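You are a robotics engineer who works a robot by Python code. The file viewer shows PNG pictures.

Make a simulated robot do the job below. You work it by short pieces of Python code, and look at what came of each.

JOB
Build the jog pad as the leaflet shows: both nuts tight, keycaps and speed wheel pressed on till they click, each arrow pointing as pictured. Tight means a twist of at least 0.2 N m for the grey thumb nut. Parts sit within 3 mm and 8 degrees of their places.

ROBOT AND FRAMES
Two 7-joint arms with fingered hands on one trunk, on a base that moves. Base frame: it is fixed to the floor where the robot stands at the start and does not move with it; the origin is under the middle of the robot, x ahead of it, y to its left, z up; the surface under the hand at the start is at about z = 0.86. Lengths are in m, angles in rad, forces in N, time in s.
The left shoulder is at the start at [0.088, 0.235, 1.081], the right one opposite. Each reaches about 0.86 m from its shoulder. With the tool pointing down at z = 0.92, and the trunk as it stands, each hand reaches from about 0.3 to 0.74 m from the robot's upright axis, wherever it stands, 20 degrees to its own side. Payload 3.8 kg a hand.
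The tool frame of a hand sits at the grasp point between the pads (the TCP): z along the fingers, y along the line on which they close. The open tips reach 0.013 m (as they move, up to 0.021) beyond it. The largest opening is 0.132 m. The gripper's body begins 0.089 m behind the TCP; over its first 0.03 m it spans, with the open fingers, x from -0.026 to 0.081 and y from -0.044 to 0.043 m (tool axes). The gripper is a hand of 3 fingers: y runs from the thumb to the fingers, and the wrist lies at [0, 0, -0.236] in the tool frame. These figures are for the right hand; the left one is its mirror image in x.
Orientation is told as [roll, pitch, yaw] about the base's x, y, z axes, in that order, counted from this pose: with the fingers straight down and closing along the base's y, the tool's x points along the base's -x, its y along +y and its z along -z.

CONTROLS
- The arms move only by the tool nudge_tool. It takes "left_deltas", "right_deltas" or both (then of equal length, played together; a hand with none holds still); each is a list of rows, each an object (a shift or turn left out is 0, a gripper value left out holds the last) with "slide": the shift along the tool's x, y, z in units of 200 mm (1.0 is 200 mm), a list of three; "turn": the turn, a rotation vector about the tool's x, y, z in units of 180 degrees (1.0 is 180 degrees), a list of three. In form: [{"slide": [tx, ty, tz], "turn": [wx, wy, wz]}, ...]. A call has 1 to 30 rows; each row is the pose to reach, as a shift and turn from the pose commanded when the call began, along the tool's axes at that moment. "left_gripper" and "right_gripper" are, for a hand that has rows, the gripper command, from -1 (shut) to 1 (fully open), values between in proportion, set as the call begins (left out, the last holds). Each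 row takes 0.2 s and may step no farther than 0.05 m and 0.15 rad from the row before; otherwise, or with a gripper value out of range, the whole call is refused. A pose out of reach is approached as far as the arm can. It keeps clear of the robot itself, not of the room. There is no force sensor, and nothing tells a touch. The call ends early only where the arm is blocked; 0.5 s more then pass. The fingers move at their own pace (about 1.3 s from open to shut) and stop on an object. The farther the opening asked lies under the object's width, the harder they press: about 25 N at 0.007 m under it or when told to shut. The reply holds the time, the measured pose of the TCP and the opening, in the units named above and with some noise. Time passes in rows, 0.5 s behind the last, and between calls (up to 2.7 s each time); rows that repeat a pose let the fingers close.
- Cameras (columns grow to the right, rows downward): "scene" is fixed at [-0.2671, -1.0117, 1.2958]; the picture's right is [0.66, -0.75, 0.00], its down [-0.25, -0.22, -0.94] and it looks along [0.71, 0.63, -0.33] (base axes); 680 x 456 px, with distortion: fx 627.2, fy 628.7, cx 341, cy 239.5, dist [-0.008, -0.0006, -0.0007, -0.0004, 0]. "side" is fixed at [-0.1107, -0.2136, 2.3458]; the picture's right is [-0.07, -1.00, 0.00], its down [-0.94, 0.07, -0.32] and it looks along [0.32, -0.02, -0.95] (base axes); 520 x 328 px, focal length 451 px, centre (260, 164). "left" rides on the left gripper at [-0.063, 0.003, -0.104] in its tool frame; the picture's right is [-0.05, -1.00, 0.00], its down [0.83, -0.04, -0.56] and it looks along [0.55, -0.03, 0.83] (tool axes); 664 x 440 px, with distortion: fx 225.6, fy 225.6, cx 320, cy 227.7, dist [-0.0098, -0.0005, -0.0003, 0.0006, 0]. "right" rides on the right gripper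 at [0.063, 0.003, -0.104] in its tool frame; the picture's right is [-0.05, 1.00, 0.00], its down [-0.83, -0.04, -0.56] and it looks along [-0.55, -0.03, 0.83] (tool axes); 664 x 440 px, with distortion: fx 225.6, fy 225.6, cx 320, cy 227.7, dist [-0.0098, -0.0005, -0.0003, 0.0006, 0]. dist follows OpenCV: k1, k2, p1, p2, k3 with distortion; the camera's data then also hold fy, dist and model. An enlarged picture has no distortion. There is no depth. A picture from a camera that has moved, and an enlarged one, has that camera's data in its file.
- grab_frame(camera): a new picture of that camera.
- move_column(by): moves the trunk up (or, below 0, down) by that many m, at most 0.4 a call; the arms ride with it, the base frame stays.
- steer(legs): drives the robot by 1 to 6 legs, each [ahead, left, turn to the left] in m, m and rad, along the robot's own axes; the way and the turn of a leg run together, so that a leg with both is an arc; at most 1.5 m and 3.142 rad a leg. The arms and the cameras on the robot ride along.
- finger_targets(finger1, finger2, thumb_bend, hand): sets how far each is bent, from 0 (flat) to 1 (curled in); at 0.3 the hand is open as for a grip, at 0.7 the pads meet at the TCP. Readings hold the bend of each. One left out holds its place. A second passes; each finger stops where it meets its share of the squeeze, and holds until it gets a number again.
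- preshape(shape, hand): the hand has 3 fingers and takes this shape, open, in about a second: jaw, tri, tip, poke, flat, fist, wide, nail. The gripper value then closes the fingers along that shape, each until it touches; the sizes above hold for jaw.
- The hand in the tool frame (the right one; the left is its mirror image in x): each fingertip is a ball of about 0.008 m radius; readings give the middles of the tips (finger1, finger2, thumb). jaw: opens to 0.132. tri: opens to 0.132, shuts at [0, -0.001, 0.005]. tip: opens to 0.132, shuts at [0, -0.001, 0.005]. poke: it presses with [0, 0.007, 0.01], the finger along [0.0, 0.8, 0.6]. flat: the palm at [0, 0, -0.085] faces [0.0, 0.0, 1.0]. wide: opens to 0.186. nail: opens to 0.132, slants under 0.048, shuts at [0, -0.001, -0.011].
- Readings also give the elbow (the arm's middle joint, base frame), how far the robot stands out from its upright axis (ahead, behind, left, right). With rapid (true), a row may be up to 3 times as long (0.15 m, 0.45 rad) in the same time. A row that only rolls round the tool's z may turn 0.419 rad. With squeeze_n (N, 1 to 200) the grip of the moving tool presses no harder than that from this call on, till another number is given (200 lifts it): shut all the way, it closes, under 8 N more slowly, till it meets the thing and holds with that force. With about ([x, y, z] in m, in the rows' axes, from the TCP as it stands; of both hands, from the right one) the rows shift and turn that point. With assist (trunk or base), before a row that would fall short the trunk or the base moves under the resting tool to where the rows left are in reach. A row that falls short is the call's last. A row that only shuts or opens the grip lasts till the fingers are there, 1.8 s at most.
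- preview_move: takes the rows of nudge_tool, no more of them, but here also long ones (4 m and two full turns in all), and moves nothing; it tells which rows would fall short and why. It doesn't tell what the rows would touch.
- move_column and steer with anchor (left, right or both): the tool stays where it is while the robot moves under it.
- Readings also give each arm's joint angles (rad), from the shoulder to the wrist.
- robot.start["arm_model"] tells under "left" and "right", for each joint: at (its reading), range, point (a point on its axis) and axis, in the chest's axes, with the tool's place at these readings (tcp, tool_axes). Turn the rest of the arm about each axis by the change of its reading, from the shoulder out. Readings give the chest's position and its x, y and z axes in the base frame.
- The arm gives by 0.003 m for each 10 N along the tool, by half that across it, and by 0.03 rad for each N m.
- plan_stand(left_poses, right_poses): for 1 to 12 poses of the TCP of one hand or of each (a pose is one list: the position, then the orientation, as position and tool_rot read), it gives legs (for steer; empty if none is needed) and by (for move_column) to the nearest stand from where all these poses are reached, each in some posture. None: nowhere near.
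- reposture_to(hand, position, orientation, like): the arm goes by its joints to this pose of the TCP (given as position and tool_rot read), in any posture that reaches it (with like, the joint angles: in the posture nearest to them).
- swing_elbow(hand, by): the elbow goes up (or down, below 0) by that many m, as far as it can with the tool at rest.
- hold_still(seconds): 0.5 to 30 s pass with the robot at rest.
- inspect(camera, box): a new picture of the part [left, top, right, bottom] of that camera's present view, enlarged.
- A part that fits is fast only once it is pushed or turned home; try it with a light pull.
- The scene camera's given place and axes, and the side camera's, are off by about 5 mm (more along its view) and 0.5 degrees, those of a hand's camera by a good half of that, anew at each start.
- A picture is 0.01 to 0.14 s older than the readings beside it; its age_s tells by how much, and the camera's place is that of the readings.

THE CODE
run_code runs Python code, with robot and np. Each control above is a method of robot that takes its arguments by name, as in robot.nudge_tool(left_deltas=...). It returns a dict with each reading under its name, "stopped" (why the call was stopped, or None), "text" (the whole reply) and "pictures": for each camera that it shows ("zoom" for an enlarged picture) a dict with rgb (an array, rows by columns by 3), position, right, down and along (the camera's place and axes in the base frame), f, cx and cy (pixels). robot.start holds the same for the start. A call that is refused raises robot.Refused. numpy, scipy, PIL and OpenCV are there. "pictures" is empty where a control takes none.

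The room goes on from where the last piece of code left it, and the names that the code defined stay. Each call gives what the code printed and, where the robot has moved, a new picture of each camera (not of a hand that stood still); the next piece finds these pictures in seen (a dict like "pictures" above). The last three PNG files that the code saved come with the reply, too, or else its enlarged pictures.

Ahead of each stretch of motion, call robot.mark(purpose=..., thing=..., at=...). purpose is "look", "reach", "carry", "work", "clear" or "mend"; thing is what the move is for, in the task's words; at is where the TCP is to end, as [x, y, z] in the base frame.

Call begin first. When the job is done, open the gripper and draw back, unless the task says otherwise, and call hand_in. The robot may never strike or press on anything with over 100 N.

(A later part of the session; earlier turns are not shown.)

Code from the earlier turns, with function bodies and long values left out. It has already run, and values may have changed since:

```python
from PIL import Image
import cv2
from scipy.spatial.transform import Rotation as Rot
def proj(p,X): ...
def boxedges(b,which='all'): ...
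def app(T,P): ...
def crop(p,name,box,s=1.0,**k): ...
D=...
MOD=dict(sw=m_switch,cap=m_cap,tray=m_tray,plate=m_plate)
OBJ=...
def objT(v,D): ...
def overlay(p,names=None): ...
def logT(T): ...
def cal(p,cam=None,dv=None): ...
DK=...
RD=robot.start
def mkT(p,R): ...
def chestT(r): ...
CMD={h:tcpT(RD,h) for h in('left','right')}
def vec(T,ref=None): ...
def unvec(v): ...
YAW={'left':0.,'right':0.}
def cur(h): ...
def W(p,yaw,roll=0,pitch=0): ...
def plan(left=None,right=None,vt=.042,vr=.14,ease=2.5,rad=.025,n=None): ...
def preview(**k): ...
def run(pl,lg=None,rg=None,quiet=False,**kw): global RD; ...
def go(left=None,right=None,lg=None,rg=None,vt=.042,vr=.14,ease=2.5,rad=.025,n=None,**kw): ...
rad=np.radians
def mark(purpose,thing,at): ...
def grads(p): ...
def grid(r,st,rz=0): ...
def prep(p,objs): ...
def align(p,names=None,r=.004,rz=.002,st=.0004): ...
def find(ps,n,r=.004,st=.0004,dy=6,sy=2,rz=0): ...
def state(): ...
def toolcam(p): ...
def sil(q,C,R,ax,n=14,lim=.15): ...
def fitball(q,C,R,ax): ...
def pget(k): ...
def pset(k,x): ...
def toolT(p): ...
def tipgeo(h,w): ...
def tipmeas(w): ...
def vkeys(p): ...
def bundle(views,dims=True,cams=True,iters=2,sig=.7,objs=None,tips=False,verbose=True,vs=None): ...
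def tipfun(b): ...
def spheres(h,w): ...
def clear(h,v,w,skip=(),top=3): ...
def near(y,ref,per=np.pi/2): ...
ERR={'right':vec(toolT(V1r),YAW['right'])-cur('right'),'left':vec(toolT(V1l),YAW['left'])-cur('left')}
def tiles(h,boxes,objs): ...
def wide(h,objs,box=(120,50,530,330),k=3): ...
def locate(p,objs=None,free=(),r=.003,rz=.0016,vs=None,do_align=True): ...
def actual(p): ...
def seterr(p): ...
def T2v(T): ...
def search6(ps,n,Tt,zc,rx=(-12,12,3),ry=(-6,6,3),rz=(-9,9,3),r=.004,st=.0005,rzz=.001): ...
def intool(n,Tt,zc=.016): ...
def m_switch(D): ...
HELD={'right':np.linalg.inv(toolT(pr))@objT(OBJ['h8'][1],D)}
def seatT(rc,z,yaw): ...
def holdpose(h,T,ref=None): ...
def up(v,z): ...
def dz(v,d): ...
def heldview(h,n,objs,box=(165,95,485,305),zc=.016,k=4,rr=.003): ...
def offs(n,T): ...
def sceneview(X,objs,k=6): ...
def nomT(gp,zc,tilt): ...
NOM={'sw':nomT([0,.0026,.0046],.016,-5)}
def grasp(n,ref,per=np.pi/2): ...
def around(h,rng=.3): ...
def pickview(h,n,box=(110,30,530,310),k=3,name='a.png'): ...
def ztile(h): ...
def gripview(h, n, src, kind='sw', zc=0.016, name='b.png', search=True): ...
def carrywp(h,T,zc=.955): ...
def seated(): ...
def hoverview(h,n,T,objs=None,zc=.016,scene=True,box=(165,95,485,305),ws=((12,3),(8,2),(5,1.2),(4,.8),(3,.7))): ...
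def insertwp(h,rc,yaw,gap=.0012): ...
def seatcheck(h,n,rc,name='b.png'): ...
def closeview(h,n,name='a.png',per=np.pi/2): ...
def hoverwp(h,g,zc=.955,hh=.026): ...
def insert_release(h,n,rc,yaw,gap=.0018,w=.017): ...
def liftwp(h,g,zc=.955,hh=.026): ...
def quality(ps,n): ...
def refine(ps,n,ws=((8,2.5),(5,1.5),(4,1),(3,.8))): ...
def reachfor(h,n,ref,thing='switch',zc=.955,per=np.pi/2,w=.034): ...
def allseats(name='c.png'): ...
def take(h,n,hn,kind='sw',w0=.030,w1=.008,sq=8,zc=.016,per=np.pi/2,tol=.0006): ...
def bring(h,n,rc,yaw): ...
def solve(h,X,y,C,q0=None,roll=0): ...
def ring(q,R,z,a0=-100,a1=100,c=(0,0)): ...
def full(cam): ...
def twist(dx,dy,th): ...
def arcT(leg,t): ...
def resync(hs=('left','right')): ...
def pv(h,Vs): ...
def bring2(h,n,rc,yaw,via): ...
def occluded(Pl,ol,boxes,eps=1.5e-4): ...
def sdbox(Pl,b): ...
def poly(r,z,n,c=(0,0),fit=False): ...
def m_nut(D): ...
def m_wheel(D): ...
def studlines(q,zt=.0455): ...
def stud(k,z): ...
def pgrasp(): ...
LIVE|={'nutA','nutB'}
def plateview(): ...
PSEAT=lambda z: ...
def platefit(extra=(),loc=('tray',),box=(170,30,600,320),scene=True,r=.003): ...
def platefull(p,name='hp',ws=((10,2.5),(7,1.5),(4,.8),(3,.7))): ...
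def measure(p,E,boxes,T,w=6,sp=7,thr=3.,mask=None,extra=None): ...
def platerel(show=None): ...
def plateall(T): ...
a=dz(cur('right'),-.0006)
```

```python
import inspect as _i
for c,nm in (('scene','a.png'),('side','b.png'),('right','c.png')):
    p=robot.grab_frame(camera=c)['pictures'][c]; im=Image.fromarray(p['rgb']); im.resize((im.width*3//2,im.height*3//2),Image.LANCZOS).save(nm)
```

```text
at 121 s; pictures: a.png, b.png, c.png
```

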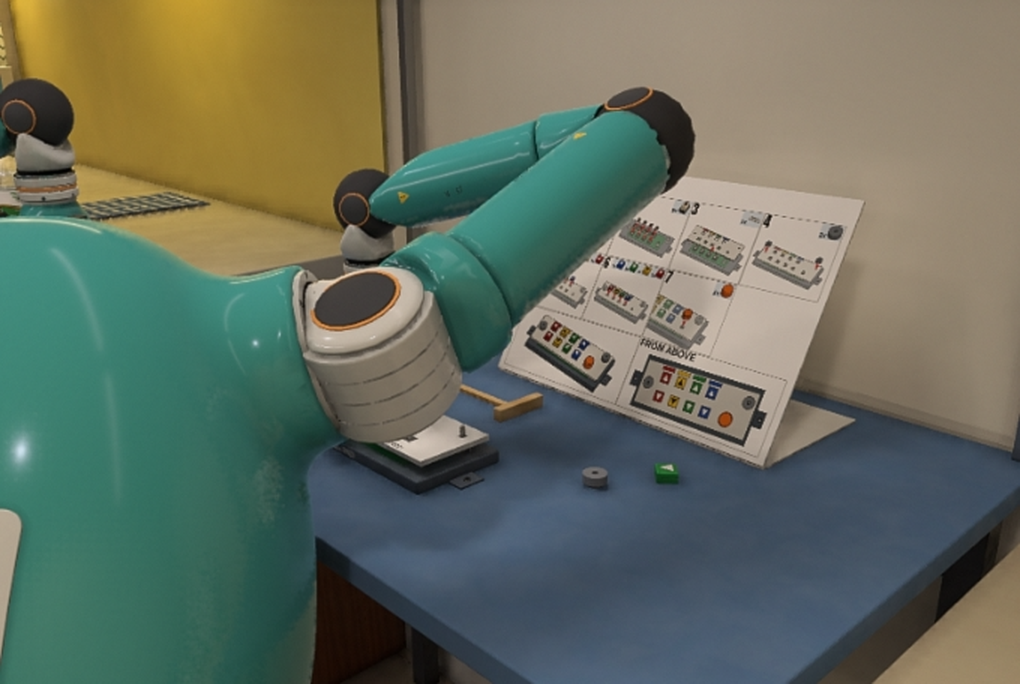

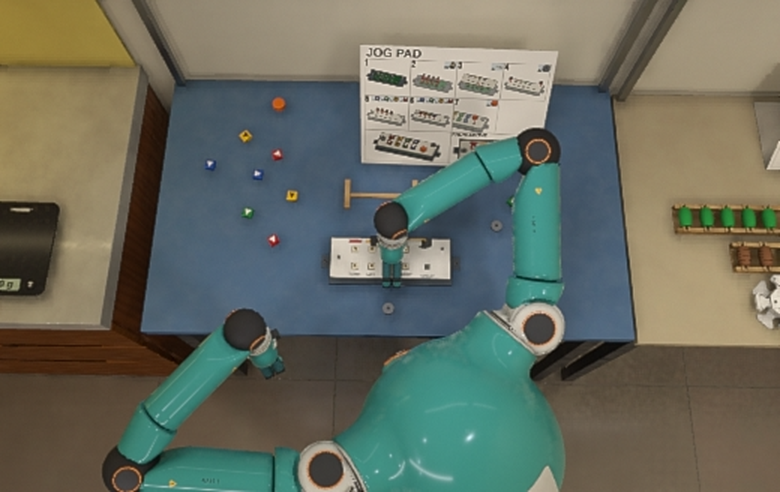

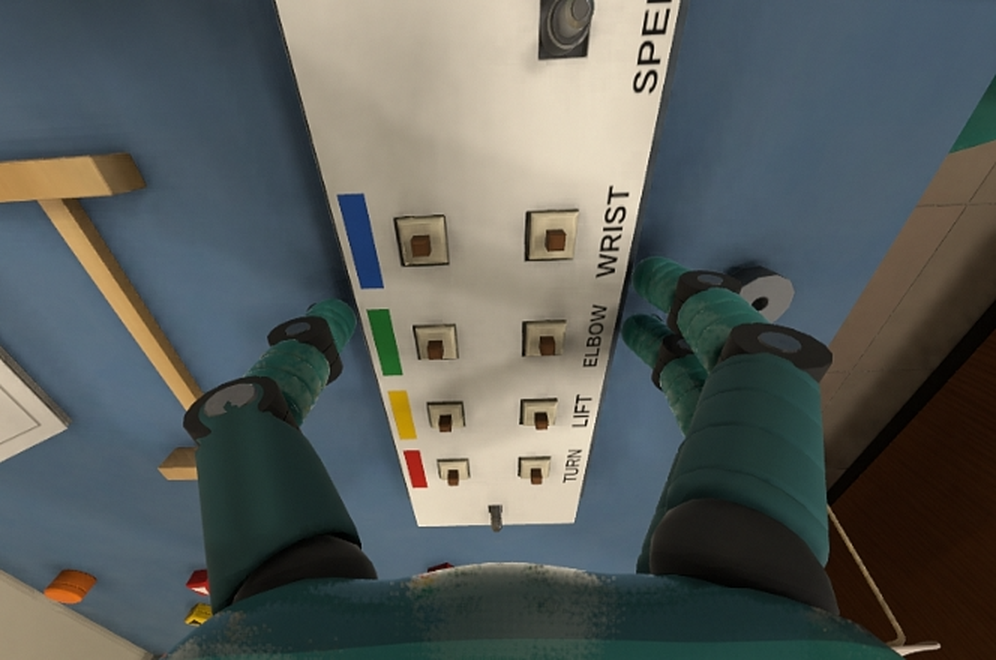

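```python
def m_swt(D):
    B=[(0,0,.0165,D['sz3'],D['sc'],D['sc']),(0,0,D['sz5'],D['sz4'],D['ss'],D['ss']),(0,0,D['sz3'],D['sz5'],D['sc2'],D['sc2'])]
    return boxedges(B[1],'tbv')+boxedges(B[2],'t'),B
MOD['swt']=m_swt; DK['swt']=['ss','sz4','sc2','sz5']
for n in seated(): OBJ[n][0]='swt'
OBJ['plate']=['plate',OBJ['hp'][1].copy()]; LIVE.add('plate'); LIVE.discard('tray')
p=wide('right',seated(),box=(170,0,480,360),k=3); locate(p,r=.002); seterr(p)
o=refine([p],'plate',ws=((6,1.5),(4,.8),(3,.7))); print(o, OBJ['plate'][1]*1e3); offs('plate',PSEAT(0))
crop(cal(p),'a.png',[0,0,p['rgb'].shape[1],p['rgb'].shape[0]],lines=overlay(cal(p),seated()+['plate']),step=0,s=1)
VP1=p
C=chestT(RD)
q=RD['right_joint angles']
for y in np.arange(1.5,6.6,.5):
    q,e=solve('right',stud('R',.05),y,C,q0=q); q2,e2=solve('right',[.426,-.503,.877],y,C,q0=q)
    print(round(y,2),np.round(q,2),np.round(e,4),'| nut',np.round(q2,2),np.round(e2,4))
```

```text
right actual [ 0.3583 -0.2527  0.8907  0.      0.0018  1.4869] err [-1.3 -1.9  1.  -0.3  1.   1.8] dv [-0.5  0.4 -0.1  2.1  1.3 -0.5]
(array([0.    , 0.    , 0.0001, 0.0005, 0.0007, 0.0021]), [np.float64(0.34)]) [ 359.2451 -249.9158   32.7086  -89.7375    0.7472   -3.3896]
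plate off mm [ 0.7   0.55 27.26] deg [ 0.03 -0.2   0.13]
1.5 [-0.69  2.02  1.39  2.44 -1.23  1.43  1.87] 0.0 | nut [-1.05  1.55  1.48  2.4  -1.39  1.4   1.32] 0.0
2.0 [-0.7   2.02  1.4   2.44 -1.23  1.43  1.37] 0.0001 | nut [-1.05  1.55  1.48  2.4  -1.39  1.4   0.82] 0.0
2.5 [-0.7   2.02  1.41  2.44 -1.23  1.43  0.87] 0.0001 | nut [-1.05  1.55  1.48  2.4  -1.39  1.4   0.32] 0.0
3.0 [-0.71  2.02  1.42  2.44 -1.24  1.44  0.37] 0.0001 | nut [-1.05  1.55  1.48  2.4  -1.39  1.4  -0.18] 0.0
3.5 [-0.72  2.02  1.43  2.44 -1.24  1.44 -0.13] 0.0001 | nut [-1.05  1.55  1.48  2.4  -1.39  1.4  -0.68] 0.0
4.0 [-0.73  2.02  1.44  2.44 -1.24  1.44 -0.63] 0.0001 | nut [-1.05  1.55  1.48  2.4  -1.39  1.4  -1.18] 0.0
4.5 [-0.74  2.02  1.45  2.44 -1.24  1.44 -1.13] 0.0001 | nut [-1.05  1.55  1.48  2.4  -1.39  1.4  -1.68] 0.0
5.0 [-0.75  2.02  1.46  2.44 -1.24  1.44 -1.63] 0.0001 | nut [-1.05  1.55  1.48  2.4  -1.39  1.4  -2.18] 0.0
5.5 [-0.76  2.02  1.46  2.44 -1.24  1.44 -2.13] 0.0001 | nut [-1.05  1.55  1.48  2.4  -1.39  1.4  -2.68] 0.0
6.0 [-0.77  2.02  1.47  2.44 -1.24  1.44 -2.63] 0.0001 | nut [ 0.05  1.38  0.75  2.45 -1.44  1.95 -2.94] 0.0251
6.5 [-1.09  2.14  1.83  2.45 -1.3   1.53 -2.94] 0.0287 | nut [-1.09  1.99  1.54  2.45 -1.5   1.52 -2.94] 0.1212
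at 121 s; pictures: a.png
```

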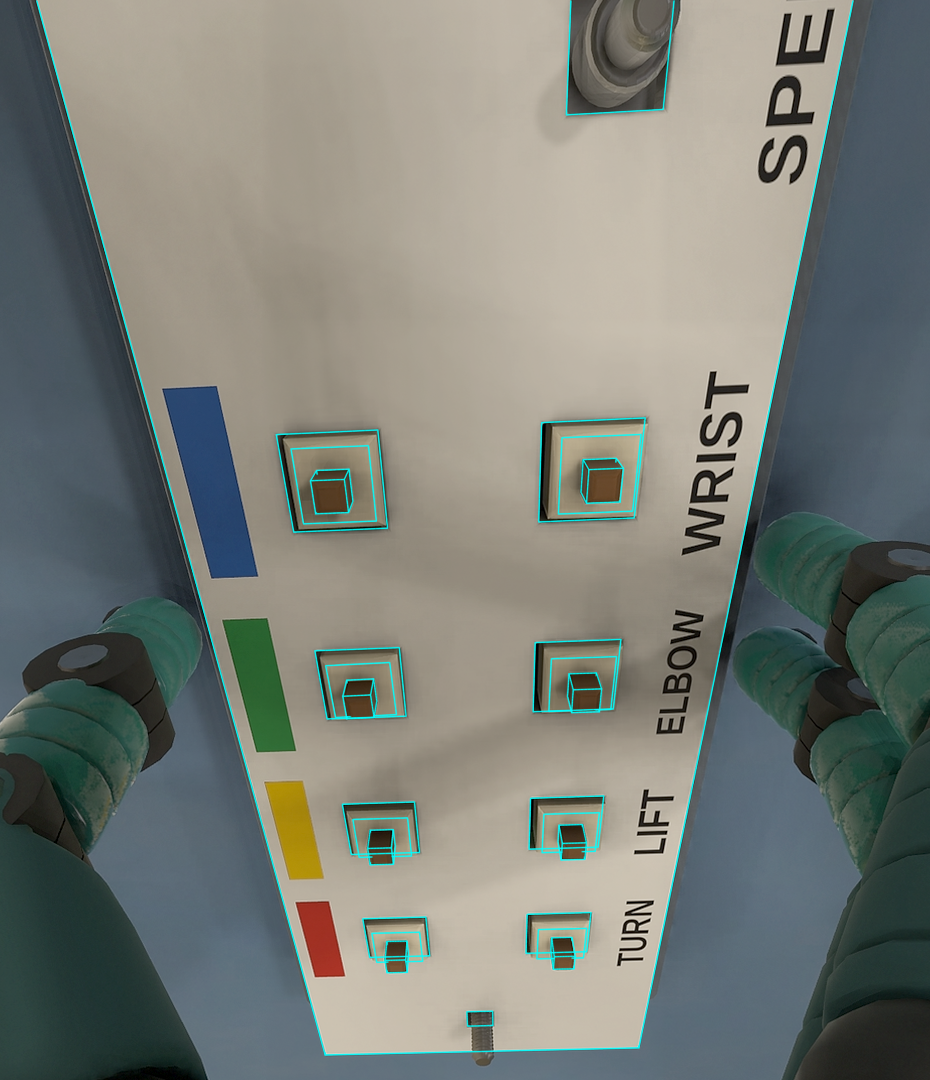

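```python
am=robot.start['arm_model']['right']
print({k:(v if k!='joints' else [j['range'] for j in v]) for k,v in am.items()})
Rz=lambda a:mkT(np.zeros(3),Rot.from_euler('z',a).as_matrix())
NOM['nut']=nomT([0,.0017,.005],.0105,0)@Rz(rad(15))
def grasp(n,ref,per=np.pi/2):
    k,v=OBJ[n]; y=near(v[3],ref+(rad(15) if k=='nut' else 0),per); return vec(objT([v[0],v[1],v[2],y],D)@np.linalg.inv(NOM[k]),y)
P12=np.pi/6
for ref in (3.5,4,4.5):
    g=grasp('nutB',ref,P12); print(np.round(g,4),clear('right',g,.036,skip=()),clear('right',g,.0214))
for z in (.06,.05,.043):
    for y in (6.0,3,.6):
        q,e=solve('right',stud('R',z+.005),y,C,q0=[-.72,2.02,1.43,2.44,-1.24,1.44,3.37-y]); print(z,y,np.round(q,3),round(e,4))
g=grasp('nutB',4,P12)
pv('right',[up(cur('right'),.94),up(g,.94),g,up(g,.94),W(stud('R',.075),6.0),W(stud('R',.048),6.0),W(stud('R',.048),3.3),W(stud('R',.048),.6)])
```

```text
{'at': [0.45588, 2.56005, 0.49585, 1.78984, -0.54873, 1.63607, 2.23123], 'range': [[-1.15192, 2.96706], [-0.40143, 2.56563], [-2.56563, 2.56563], [0.03491, 2.51327], [-2.86234, 2.86234], [-2.00713, 2.00713], [-3.00197, 3.00197]], 'point': [[0.02, -0.1739, 0.0], [0.029, -0.2423, 0.002], [0.0019, -0.2973, 0.0768], [-0.0427, -0.4108, 0.269], [0.0175, -0.3657, 0.3345], [0.1538, -0.2417, 0.4181], [0.1786, -0.2417, 0.369]], 'axis': [[0.0, -0.9553, 0.2955], [-0.8979, -0.1301, -0.4205], [-0.2799, -0.5686, 0.7735], [-0.726, 0.6526, 0.2169], [0.6739, 0.6124, 0.4132], [-0.548, 0.7895, -0.2763], [0.4504, 0.0002, -0.8928]], 'slides': [False, False, False, False, False, False, False], 'tcp': [0.2603, -0.2417, 0.2071], 'tool_axes': [[-0.8928, -0.0003, -0.4504], [-0.0004, 1.0, 0.0], [0.4504, 0.0002, -0.8928]]}
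[ 0.4258 -0.5013  0.8769  0.      0.      3.2976] [(0.9, 'table'), (6.5, 'nutB/F'), (21.5, 'gr2/F')] [(-0.2, 'nutB/T'), (0.8, 'table'), (24.1, 'gr2/F')]
[ 0.425  -0.5017  0.8769  0.      0.      3.8212] [(0.9, 'table'), (6.5, 'nutB/F'), (18.4, 'gr2/F')] [(-0.2, 'nutB/T'), (0.8, 'table'), (23.5, 'gr2/F')]
[ 0.4244 -0.5024  0.8769  0.      0.      4.3448] [(0.9, 'table'), (6.5, 'nutB/F'), (17.8, 'gr2/F')] [(-0.2, 'nutB/T'), (0.8, 'table'), (22.0, 'gr2/F')]
0.06 6.0 [-0.694  2.02   1.459  2.428 -1.189  1.476 -2.641] 0.0
0.06 3 [-0.694  2.02   1.459  2.428 -1.189  1.476  0.359] 0.0
0.06 0.6 [-0.694  2.02   1.459  2.428 -1.189  1.476  2.759] 0.0
0.05 6.0 [-0.712  2.023  1.439  2.439 -1.221  1.449 -2.636] 0.0
0.05 3 [-0.712  2.022  1.439  2.439 -1.221  1.45   0.364] 0.0
0.05 0.6 [-0.712  2.023  1.439  2.439 -1.221  1.449  2.764] 0.0
0.043 6.0 [-0.726  2.025  1.425  2.446 -1.243  1.431 -2.632] 0.0
0.043 3 [-0.726  2.025  1.425  2.446 -1.243  1.431  0.368] 0.0
0.043 0.6 [-0.726  2.025  1.425  2.446 -1.243  1.431  2.768] 0.0
right hand would fall short: row 5, 6, 7 (row 5: joint 7 at its end (1 is at the shoulder); short by 0.02 m and 0.559 rad; another posture of the arm reaches the last pose; with assist the robot looks for a place from which the rows are in reach)
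at 121 s; pictures: scene, side
```

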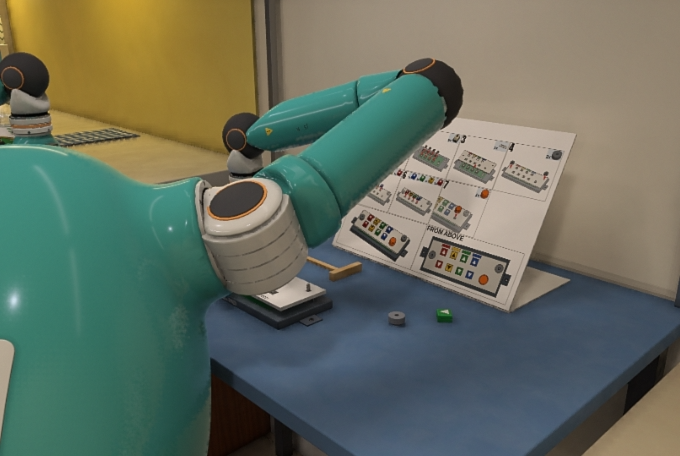

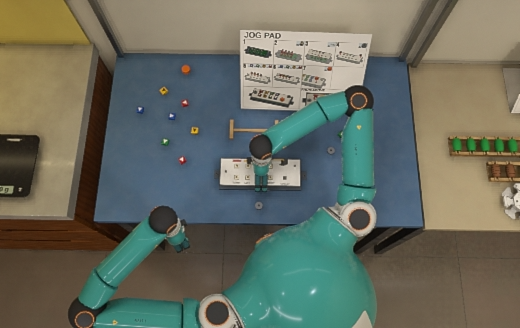

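```python
def torows(h,Vs):
    Ti=np.linalg.inv(CMD[h]); rows=[]
    for v in Vs:
        d=logT(Ti@unvec(v)); rv=d[3:]; a=np.linalg.norm(rv); ez=-(v[5]-YAW[h])
        if a>1e-6:
            alt=rv*(1-2*np.pi/a)
            if abs(alt[2]-ez)<abs(rv[2]-ez): rv=alt
        rows.append(dict(slide=[float(x) for x in d[:3]/.2],turn=[float(x) for x in rv/np.pi]))
    return rows
print(cur('right'))
pv('right',[up(cur('right'),.94),up(g,.94),g,up(g,.94),W(stud('R',.075),6.0),W(stud('R',.048),6.0),W(stud('R',.048),3.3),W(stud('R',.048),.6)])
g=grasp('nutB',3.8,P12)
c0=cur('right'); wp=[c0+[0,0,.036,0,0,0],np.r_[c0[:2],.945,0,0,c0[5]+.1],np.r_[g[:2],.945,0,0,g[5]-.2],dz(g,.028)]
pl=plan(right=wp,ease=3,rad=.03); print(len(pl['right'])); print(np.round(pl['right'],3))
LIVE.add('plate')
for v in pl['right'][:8]: print(clear('right',v,.102))
preview(right=wp,ease=3,rad=.03);
```

```text
[ 0.3596 -0.2508  0.8897  0.0004  0.0008  1.4851]
every row is in reach
20
[[ 0.36  -0.251  0.901  0.     0.001  1.485]
 [ 0.36  -0.251  0.926  0.     0.001  1.502]
 [ 0.361 -0.258  0.943  0.     0.     1.63 ]
 [ 0.366 -0.274  0.945  0.     0.     1.77 ]
 [ 0.37  -0.291  0.945  0.     0.     1.909]
 [ 0.375 -0.308  0.945  0.     0.     2.049]
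 [ 0.379 -0.325  0.945  0.     0.     2.188]
 [ 0.383 -0.342  0.945  0.     0.     2.328]
 [ 0.388 -0.36   0.945  0.     0.     2.467]
 [ 0.392 -0.377  0.945  0.     0.     2.607]
 [ 0.397 -0.394  0.945  0.     0.     2.747]
 [ 0.401 -0.411  0.945  0.     0.     2.886]
 [ 0.406 -0.428  0.945  0.     0.     3.026]
 [ 0.41  -0.445  0.945  0.     0.     3.165]
 [ 0.415 -0.463  0.945  0.     0.     3.305]
 [ 0.419 -0.48   0.945  0.     0.     3.444]
 [ 0.423 -0.494  0.94   0.     0.     3.584]
 [ 0.425 -0.502  0.927  0.     0.     3.71 ]
 [ 0.425 -0.502  0.911  0.     0.     3.789]
 [ 0.425 -0.502  0.905  0.     0.     3.821]]
[(4.6, 'plate/F'), (22.9, 's12/F'), (24.7, 's02/T')]
[(21.7, 'plate/F'), (31.8, 's12/F'), (33.2, 's02/T')]
[(36.3, 'plate/F'), (38.5, 's13/F'), (41.1, 's12/F')]
[(37.4, 's13/F'), (38.0, 'plate/F'), (47.3, 's12/F')]
[(37.9, 's13/F'), (38.0, 'plate/F'), (53.3, 's02/T')]
[(38.0, 'plate/F'), (49.0, 's13/F'), (53.7, 's03/T')]
[(38.0, 'plate/F'), (54.0, 's03/T'), (61.3, 's02/T')]
[(38.0, 'plate/F'), (54.6, 's03/T'), (66.7, 's02/T')]
{'right': 20} every row is in reach
right fingertips at the last pose, as now bent (base frame): [[0.472, -0.541, 0.901], [0.453, -0.556, 0.9], [0.386, -0.455, 0.901]]
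at 121 s; pictures: scene, side
```

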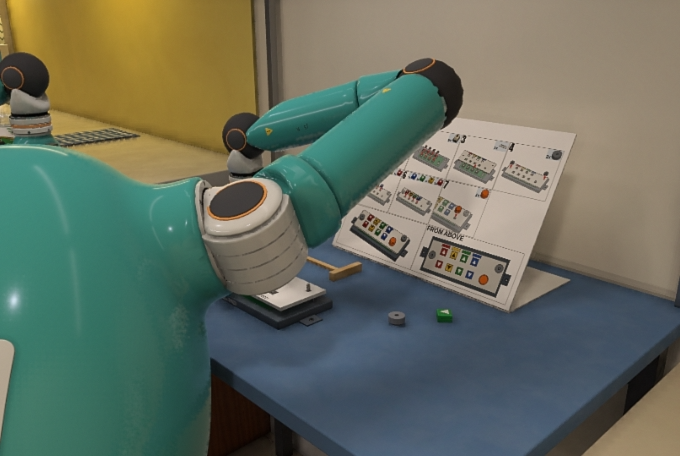

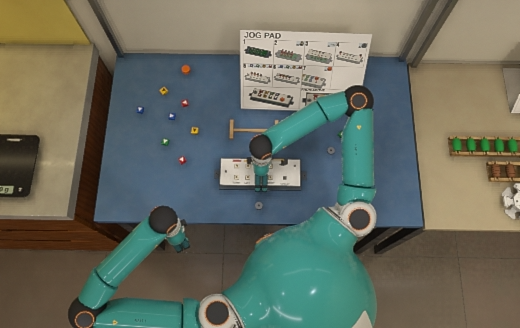

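```python
mark('reach','grey thumb nut',g)
go(right=wp,ease=3,rad=.03)
LIVE.discard('tray')
p=pickview('right','nutB',box=(130,40,520,320))
```

```text
right t 125.4 pos [ 0.4251 -0.5022  0.9058] rot [ 0.    -0.001 -2.463] err mm [ 0.1 -0.5  0.9] mrad [-1.  1. -1.] w 0.1018 bend [0.39, 0.38, 0.4] 
   tips [[11.7, 59.9, 4.6], [-11.8, 59.9, 4.8], [0.1, -60.8, 3.5]] q [-0.7, 1.52, 1.36, 2.39, -1.31, 1.64, -0.96]
right actual [ 0.4236 -0.5043  0.9071 -0.0003 -0.0002  3.8195] err [-1.3 -2.6  2.2 -0.3 -0.2 -1.6] dv [ 0.6  0.5 -0.7 -0.5  1.4 -0.3]
  fit nutB (84, 84, np.float64(0.16)) align (array([ 0.0006, -0.0006,  0.0012]), np.float64(2.851966288928999))
  moved [-0.   0.1 -0.   3.3]
at 125 s; pictures: scene, right, side, a.png
```

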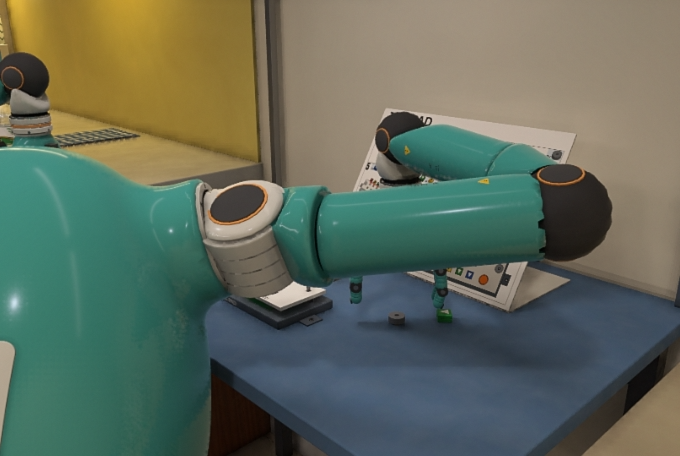

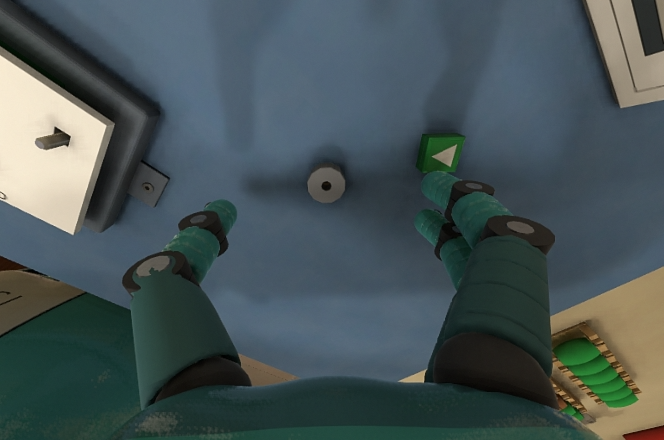

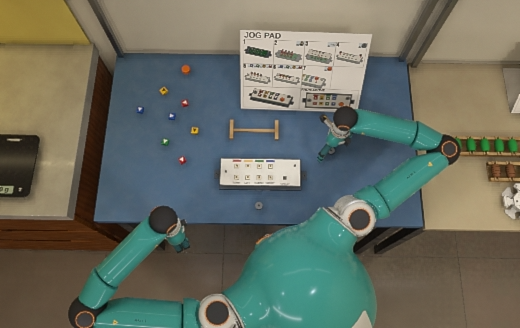

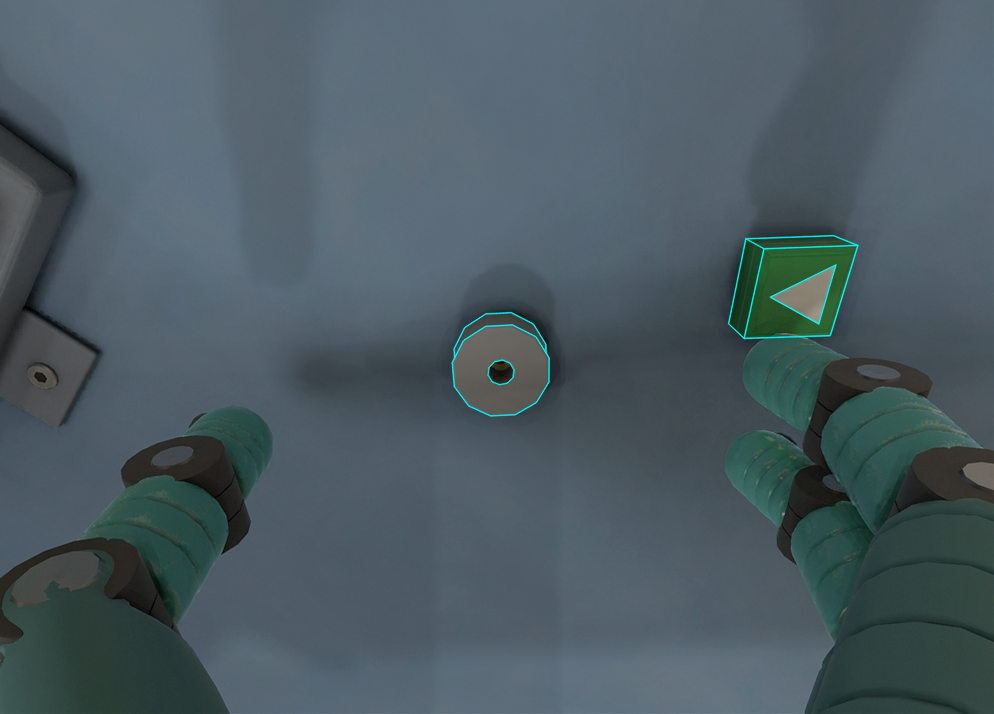

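```python
h='right'; n='nutB'
g=grasp(n,YAW[h],P12); print(g, ERR[h])
go(right=[g-ERR[h]*.7],rg=.034,vt=.008,ease=2)
zz,g,d=closeview(h,n,per=P12)
```

```text
[ 0.4249 -0.5016  0.8769  0.      0.      3.8245] [-0.0013 -0.0025  0.0023  0.0001 -0.0002 -0.0025]
right t 127.1 pos [ 0.4255 -0.5008  0.8764] rot [ 0.001  0.    -2.457] err mm [-0.3 -1.   1.1] mrad [-1. -1. -0.] w 0.0358 bend [0.61, 0.61, 0.58] 
   tips [[12.0, 22.8, 4.9], [-11.3, 22.4, 5.2], [-0.5, -28.5, 4.6]] q [-0.73, 1.53, 1.25, 2.41, -1.41, 1.53, -0.97]
right actual [ 0.425  -0.5017  0.8767 -0.0007  0.0027  3.8274] err [-0.9 -1.9  1.4 -0.6  2.6  1.1] dv [-0.7  0.6  0.   0.8 -0.7  0.2]
right to grasp, tool axes mm/mrad [ 0.1 -0.1 -0.2 -0.7 -2.7  2.9]
at 127 s; pictures: scene, right, side, a.png
```

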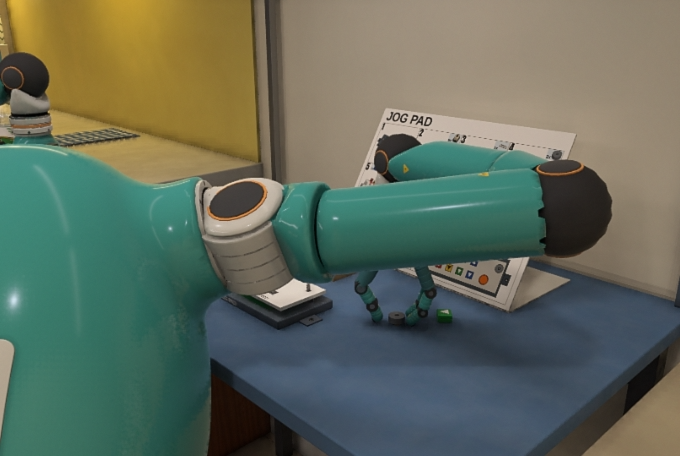

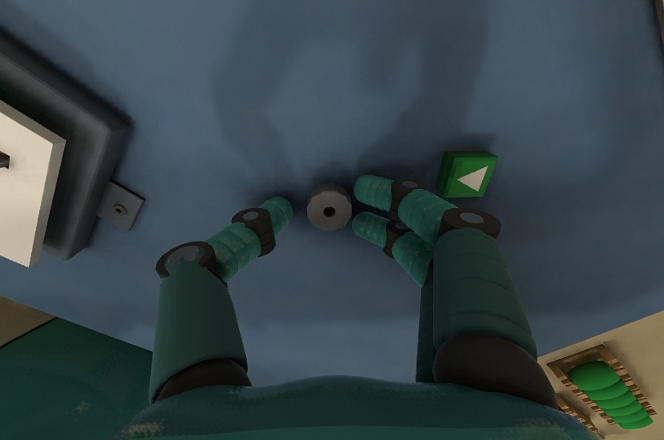

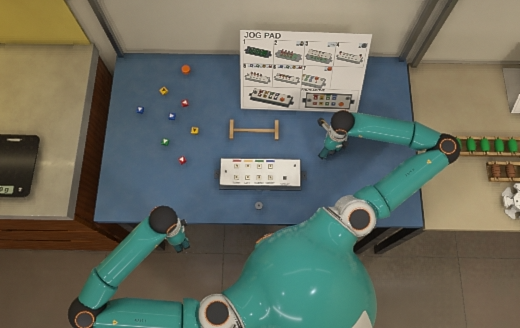

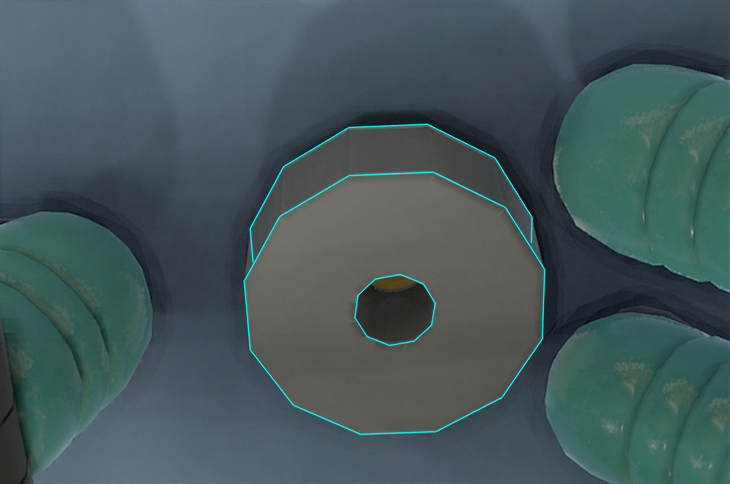

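```python
go(right=[cur(h)],rg=.015,n=1,squeeze_n=15); LIVE.discard(n)
zz=gripview(h,'hnB',NOM['nut'],kind='nut',zc=.0105,name='b.png')
```

```text
right t 128.6 pos [ 0.4255 -0.5008  0.8766] rot [ 0.001  0.    -2.457] err mm [-0.3 -1.   1.3] mrad [-1. -1. -0.] w 0.0205 bend [0.66, 0.65, 0.64] 
   tips [[12.3, 16.0, 5.0], [-12.5, 17.0, 5.4], [-0.7, -17.6, 3.3]] q [-0.73, 1.53, 1.25, 2.41, -1.41, 1.53, -0.97]
right hnB [np.float64(0.12)] grip point mm [-0.54  2.19  4.71], yaw/tilt-y/tilt-x deg [20.2 -0.1 -2. ]
at 129 s; pictures: scene, right, side, b.png
```

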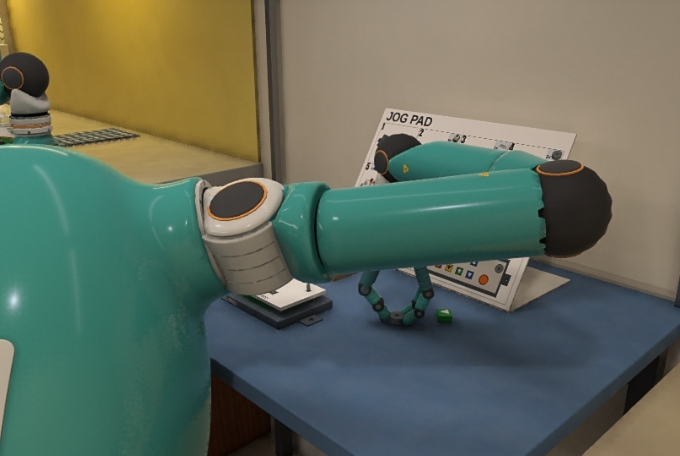

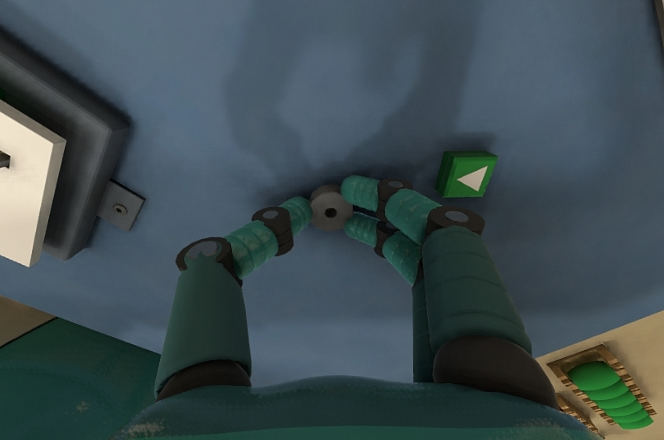

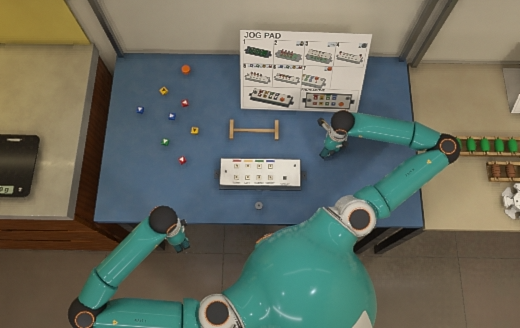

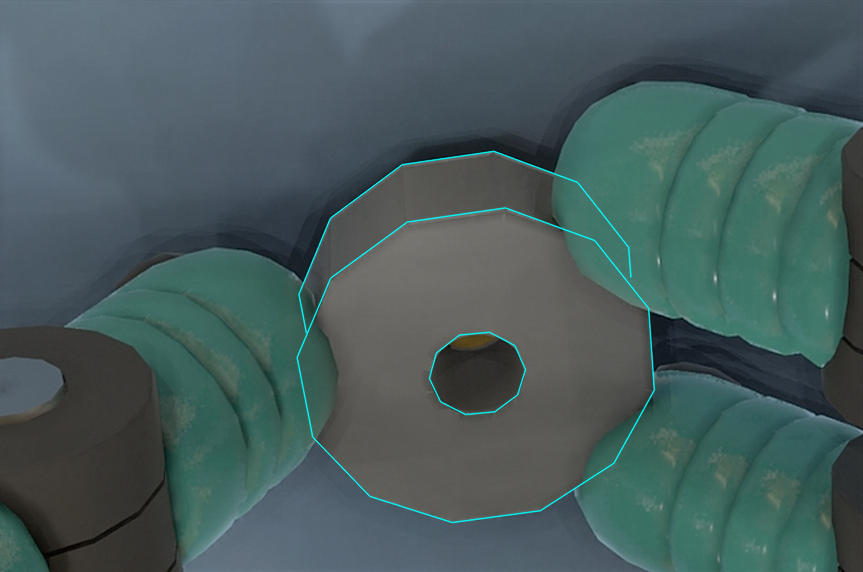

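```python
def nutpose(h,k,z,yaw,level=False):
    # tool pose (upright hand) that puts the held nut's bottom centre on the stud axis at height z
    v=W([0,0,0],yaw); T=unvec(v); b=(T@HELD[h])[:3,3]; v[:3]=stud(k,z)-b; return v
tg=nutpose(h,'R',.066,6.1); c0=cur(h)
wp=[np.r_[c0[:2],.905,0,0,c0[5]+.15],np.r_[c0[:2]*.8+tg[:2]*.2,.948,0,0,c0[5]+.9],np.r_[tg[:2]-ERR[h][:2]*.7,.948,0,0,6.0],tg-np.r_[ERR[h][:3]*.7,0,0,0]]
pl=plan(right=wp,ease=3,rad=.03); print(np.round(pl['right'],3))
r=preview(right=wp,ease=3,rad=.03)
if 'every row' in r['text']:
    mark('carry','grey thumb nut',nutpose(h,'R',.043,6.1))
    go(right=wp,ease=3,rad=.03)
    p=wide(h,['plate']+seated(),box=(130,60,480,320),k=4); locate(p,r=.003); seterr(p)
    zz=gripview(h,'hnB',HELD[h],kind='nut',zc=.0105,name='b.png',search=False)
    crop(cal(p),'a.png',[0,0,p['rgb'].shape[1],p['rgb'].shape[0]],lines=overlay(cal(p),['plate']+seated())+studlines(cal(p)),step=0,s=.8)
```

```text
[[ 0.426 -0.5    0.883 -0.     0.     3.863]
 [ 0.426 -0.499  0.897 -0.     0.     3.946]
 [ 0.424 -0.496  0.908 -0.     0.     4.074]
 [ 0.422 -0.492  0.918 -0.     0.     4.212]
 [ 0.42  -0.487  0.926 -0.     0.     4.35 ]
 [ 0.418 -0.482  0.934  0.     0.     4.488]
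 [ 0.415 -0.475  0.94   0.     0.     4.625]
 [ 0.412 -0.468  0.944  0.     0.     4.763]
 [ 0.408 -0.459  0.947  0.     0.     4.901]
 [ 0.404 -0.448  0.948  0.     0.     5.039]
 [ 0.399 -0.437  0.948  0.     0.     5.177]
 [ 0.395 -0.426  0.948  0.     0.     5.315]
 [ 0.39  -0.414  0.948  0.     0.     5.452]
 [ 0.385 -0.403  0.948  0.     0.     5.59 ]
 [ 0.381 -0.392  0.948  0.     0.     5.728]
 [ 0.376 -0.381  0.948  0.     0.     5.866]
 [ 0.373 -0.372  0.946  0.     0.     5.99 ]
 [ 0.371 -0.37   0.944  0.     0.     6.068]
 [ 0.371 -0.37   0.942  0.     0.     6.1  ]]
{'right': 19} every row is in reach
right fingertips at the last pose, as now bent (base frame): [[0.362, -0.352, 0.937], [0.386, -0.355, 0.937], [0.368, -0.387, 0.939]]
right t 132.8 pos [ 0.3708 -0.3683  0.9426] rot [-0.001 -0.002 -0.18 ] err mm [-0.6  1.3  1. ] mrad [-1. -2.  3.] w 0.0207 bend [0.66, 0.65, 0.64] 
   tips [[12.4, 14.4, 4.2], [-11.9, 17.1, 3.9], [-0.7, -17.6, 3.3]] q [-0.48, 2.02, 1.31, 2.41, -1.12, 1.5, -2.76]
right actual [ 0.371  -0.371   0.9429 -0.0002 -0.0002  6.1044] err [-0.4 -1.4  1.3 -0.2 -0.2  4.4] dv [ 0.5 -0.2 -0.6  0.9  1.4  0.1]
right hnB [np.float64(0.22)] grip point mm [-0.56  1.89  4.76], yaw/tilt-y/tilt-x deg [20.5 -0.3 -0.9]
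at 133 s; pictures: scene, right, side, b.png, a.png
```

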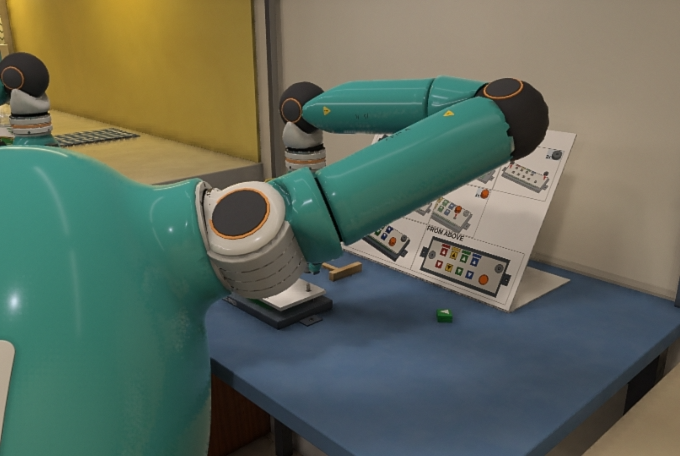

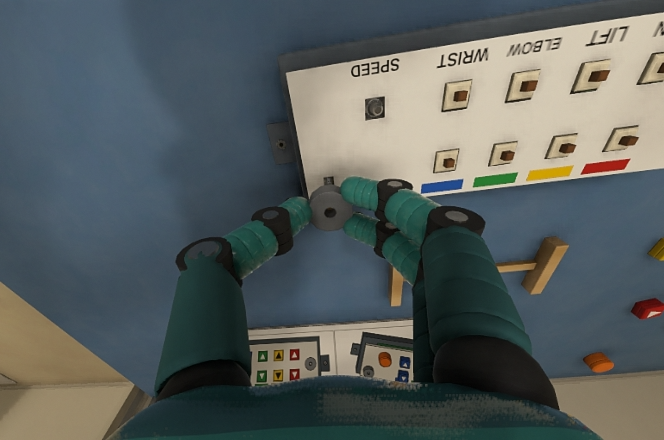

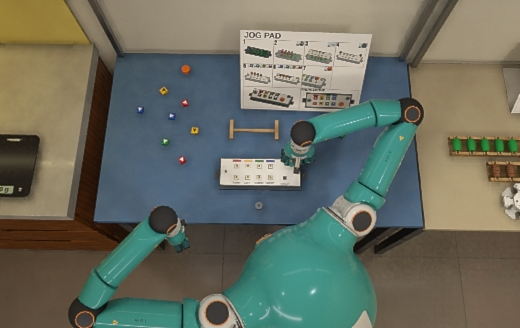

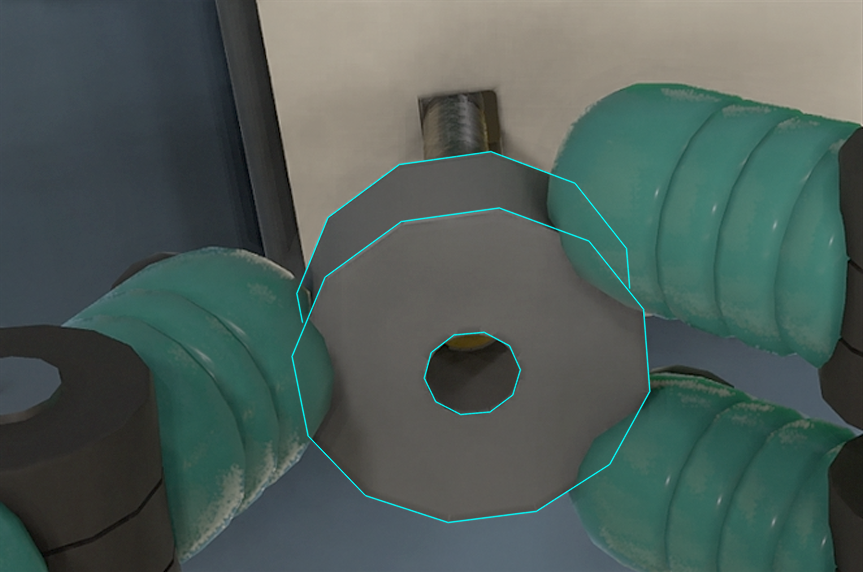

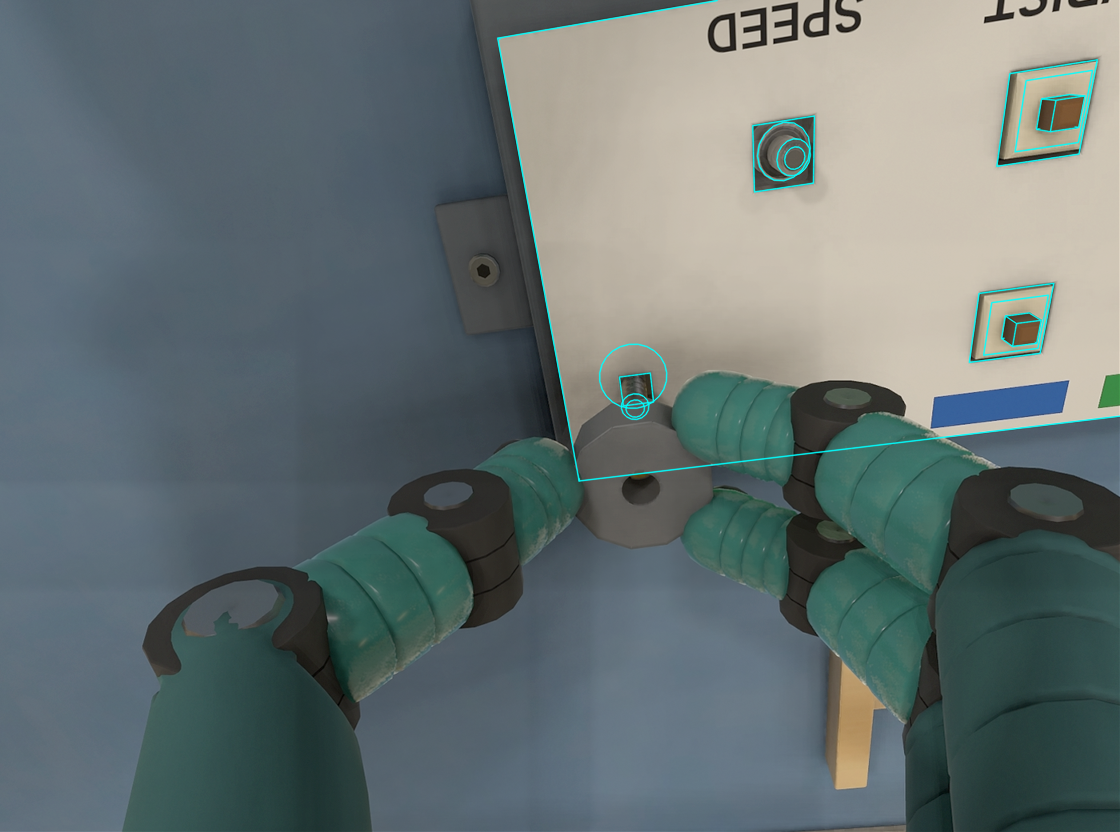

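```python
def nutoff(h,hn,k,p):
    T=toolT(p)@HELD[h]; OBJ[hn][1]=T2v(T); b=T[:3,3]; s=stud(k,0)
    print('nut bottom off axis mm',((b-s)[:2]*1e3).round(2),'height',round((b[2]-D['zt'])*1e3,2),'axis tilt mrad',(T[:2,2]*1e3).round(0),'yaw deg',round(np.degrees(np.arctan2(T[1,0],T[0,0])),1)); return b-s
def nutview(h,hn,k,box=(230,60,480,270),kk=4,name='a.png',search=False):
    p=wide(h,['plate']+seated(),box=box,k=kk); maskcirc(p,h); locate(p,r=.003); seterr(p)
    zz=gripview(h,hn,HELD[h],kind='nut',zc=.0105,name='b.png',search=search); d=nutoff(h,hn,k,p)
    crop(cal(p),name,[0,0,p['rgb'].shape[1],p['rgb'].shape[0]],lines=overlay(cal(p),['plate',hn]+seated()),step=0,s=.8); return p,d
def maskcirc(p,h,r=.017):
    q=cal(p); T=toolT(p) if 'dv' in p else None; t=np.linspace(0,2*np.pi,24)
    P=np.concatenate([np.stack([r*np.cos(t),r*np.sin(t),np.full(24,z)],1) for z in(0,.015)]); uv=proj(q,app(T@HELD[h],P))
    m=np.zeros(p['mask'].shape,np.uint8); cv2.fillConvexPoly(m,cv2.convexHull(uv.astype(np.int32)),1); p['mask']|=m>0
d=nutoff(h,'hnB','R',p)
a=cur(h); a[:3]+=np.array([0,0,.0475])-d
go(right=[a],vt=.007,ease=2)
p,d=nutview(h,'hnB','R')
zs=sceneview(stud('R',.047),['hnB']); crop(cal(zs),'c.png',[220,125,460,335],s=3,step=0,lines=overlay(cal(zs),['hnB']))
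```

```text
nut bottom off axis mm [ 0.2  -0.19] height 66.26 axis tilt mrad [-3. 16.] yaw deg 10.2
right t 134.0 pos [ 0.3714 -0.3692  0.9246] rot [-0.001 -0.002 -0.18 ] err mm [0.2 0.2 1.8] mrad [-1. -2.  3.] w 0.0207 bend [0.66, 0.65, 0.64] 
   tips [[12.4, 14.4, 4.2], [-11.9, 17.1, 3.9], [-0.7, -17.6, 3.3]] q [-0.5, 2.02, 1.27, 2.43, -1.17, 1.46, -2.75]
right actual [ 0.3712 -0.371   0.9251  0.0003 -0.      6.1027] err [-0.  -1.6  2.2  0.3 -0.   2.7] dv [-0.6  0.1 -1.2  0.4  1.  -1.2]
right hnB [np.float64(0.2)] grip point mm [-0.55  1.89  4.7 ], yaw/tilt-y/tilt-x deg [20.5 -0.4 -0.8]
nut bottom off axis mm [ 0.41 -0.16] height 48.51 axis tilt mrad [-4. 15.] yaw deg 10.1
at 134 s; pictures: scene, right, side, b.png, a.png, c.png
```

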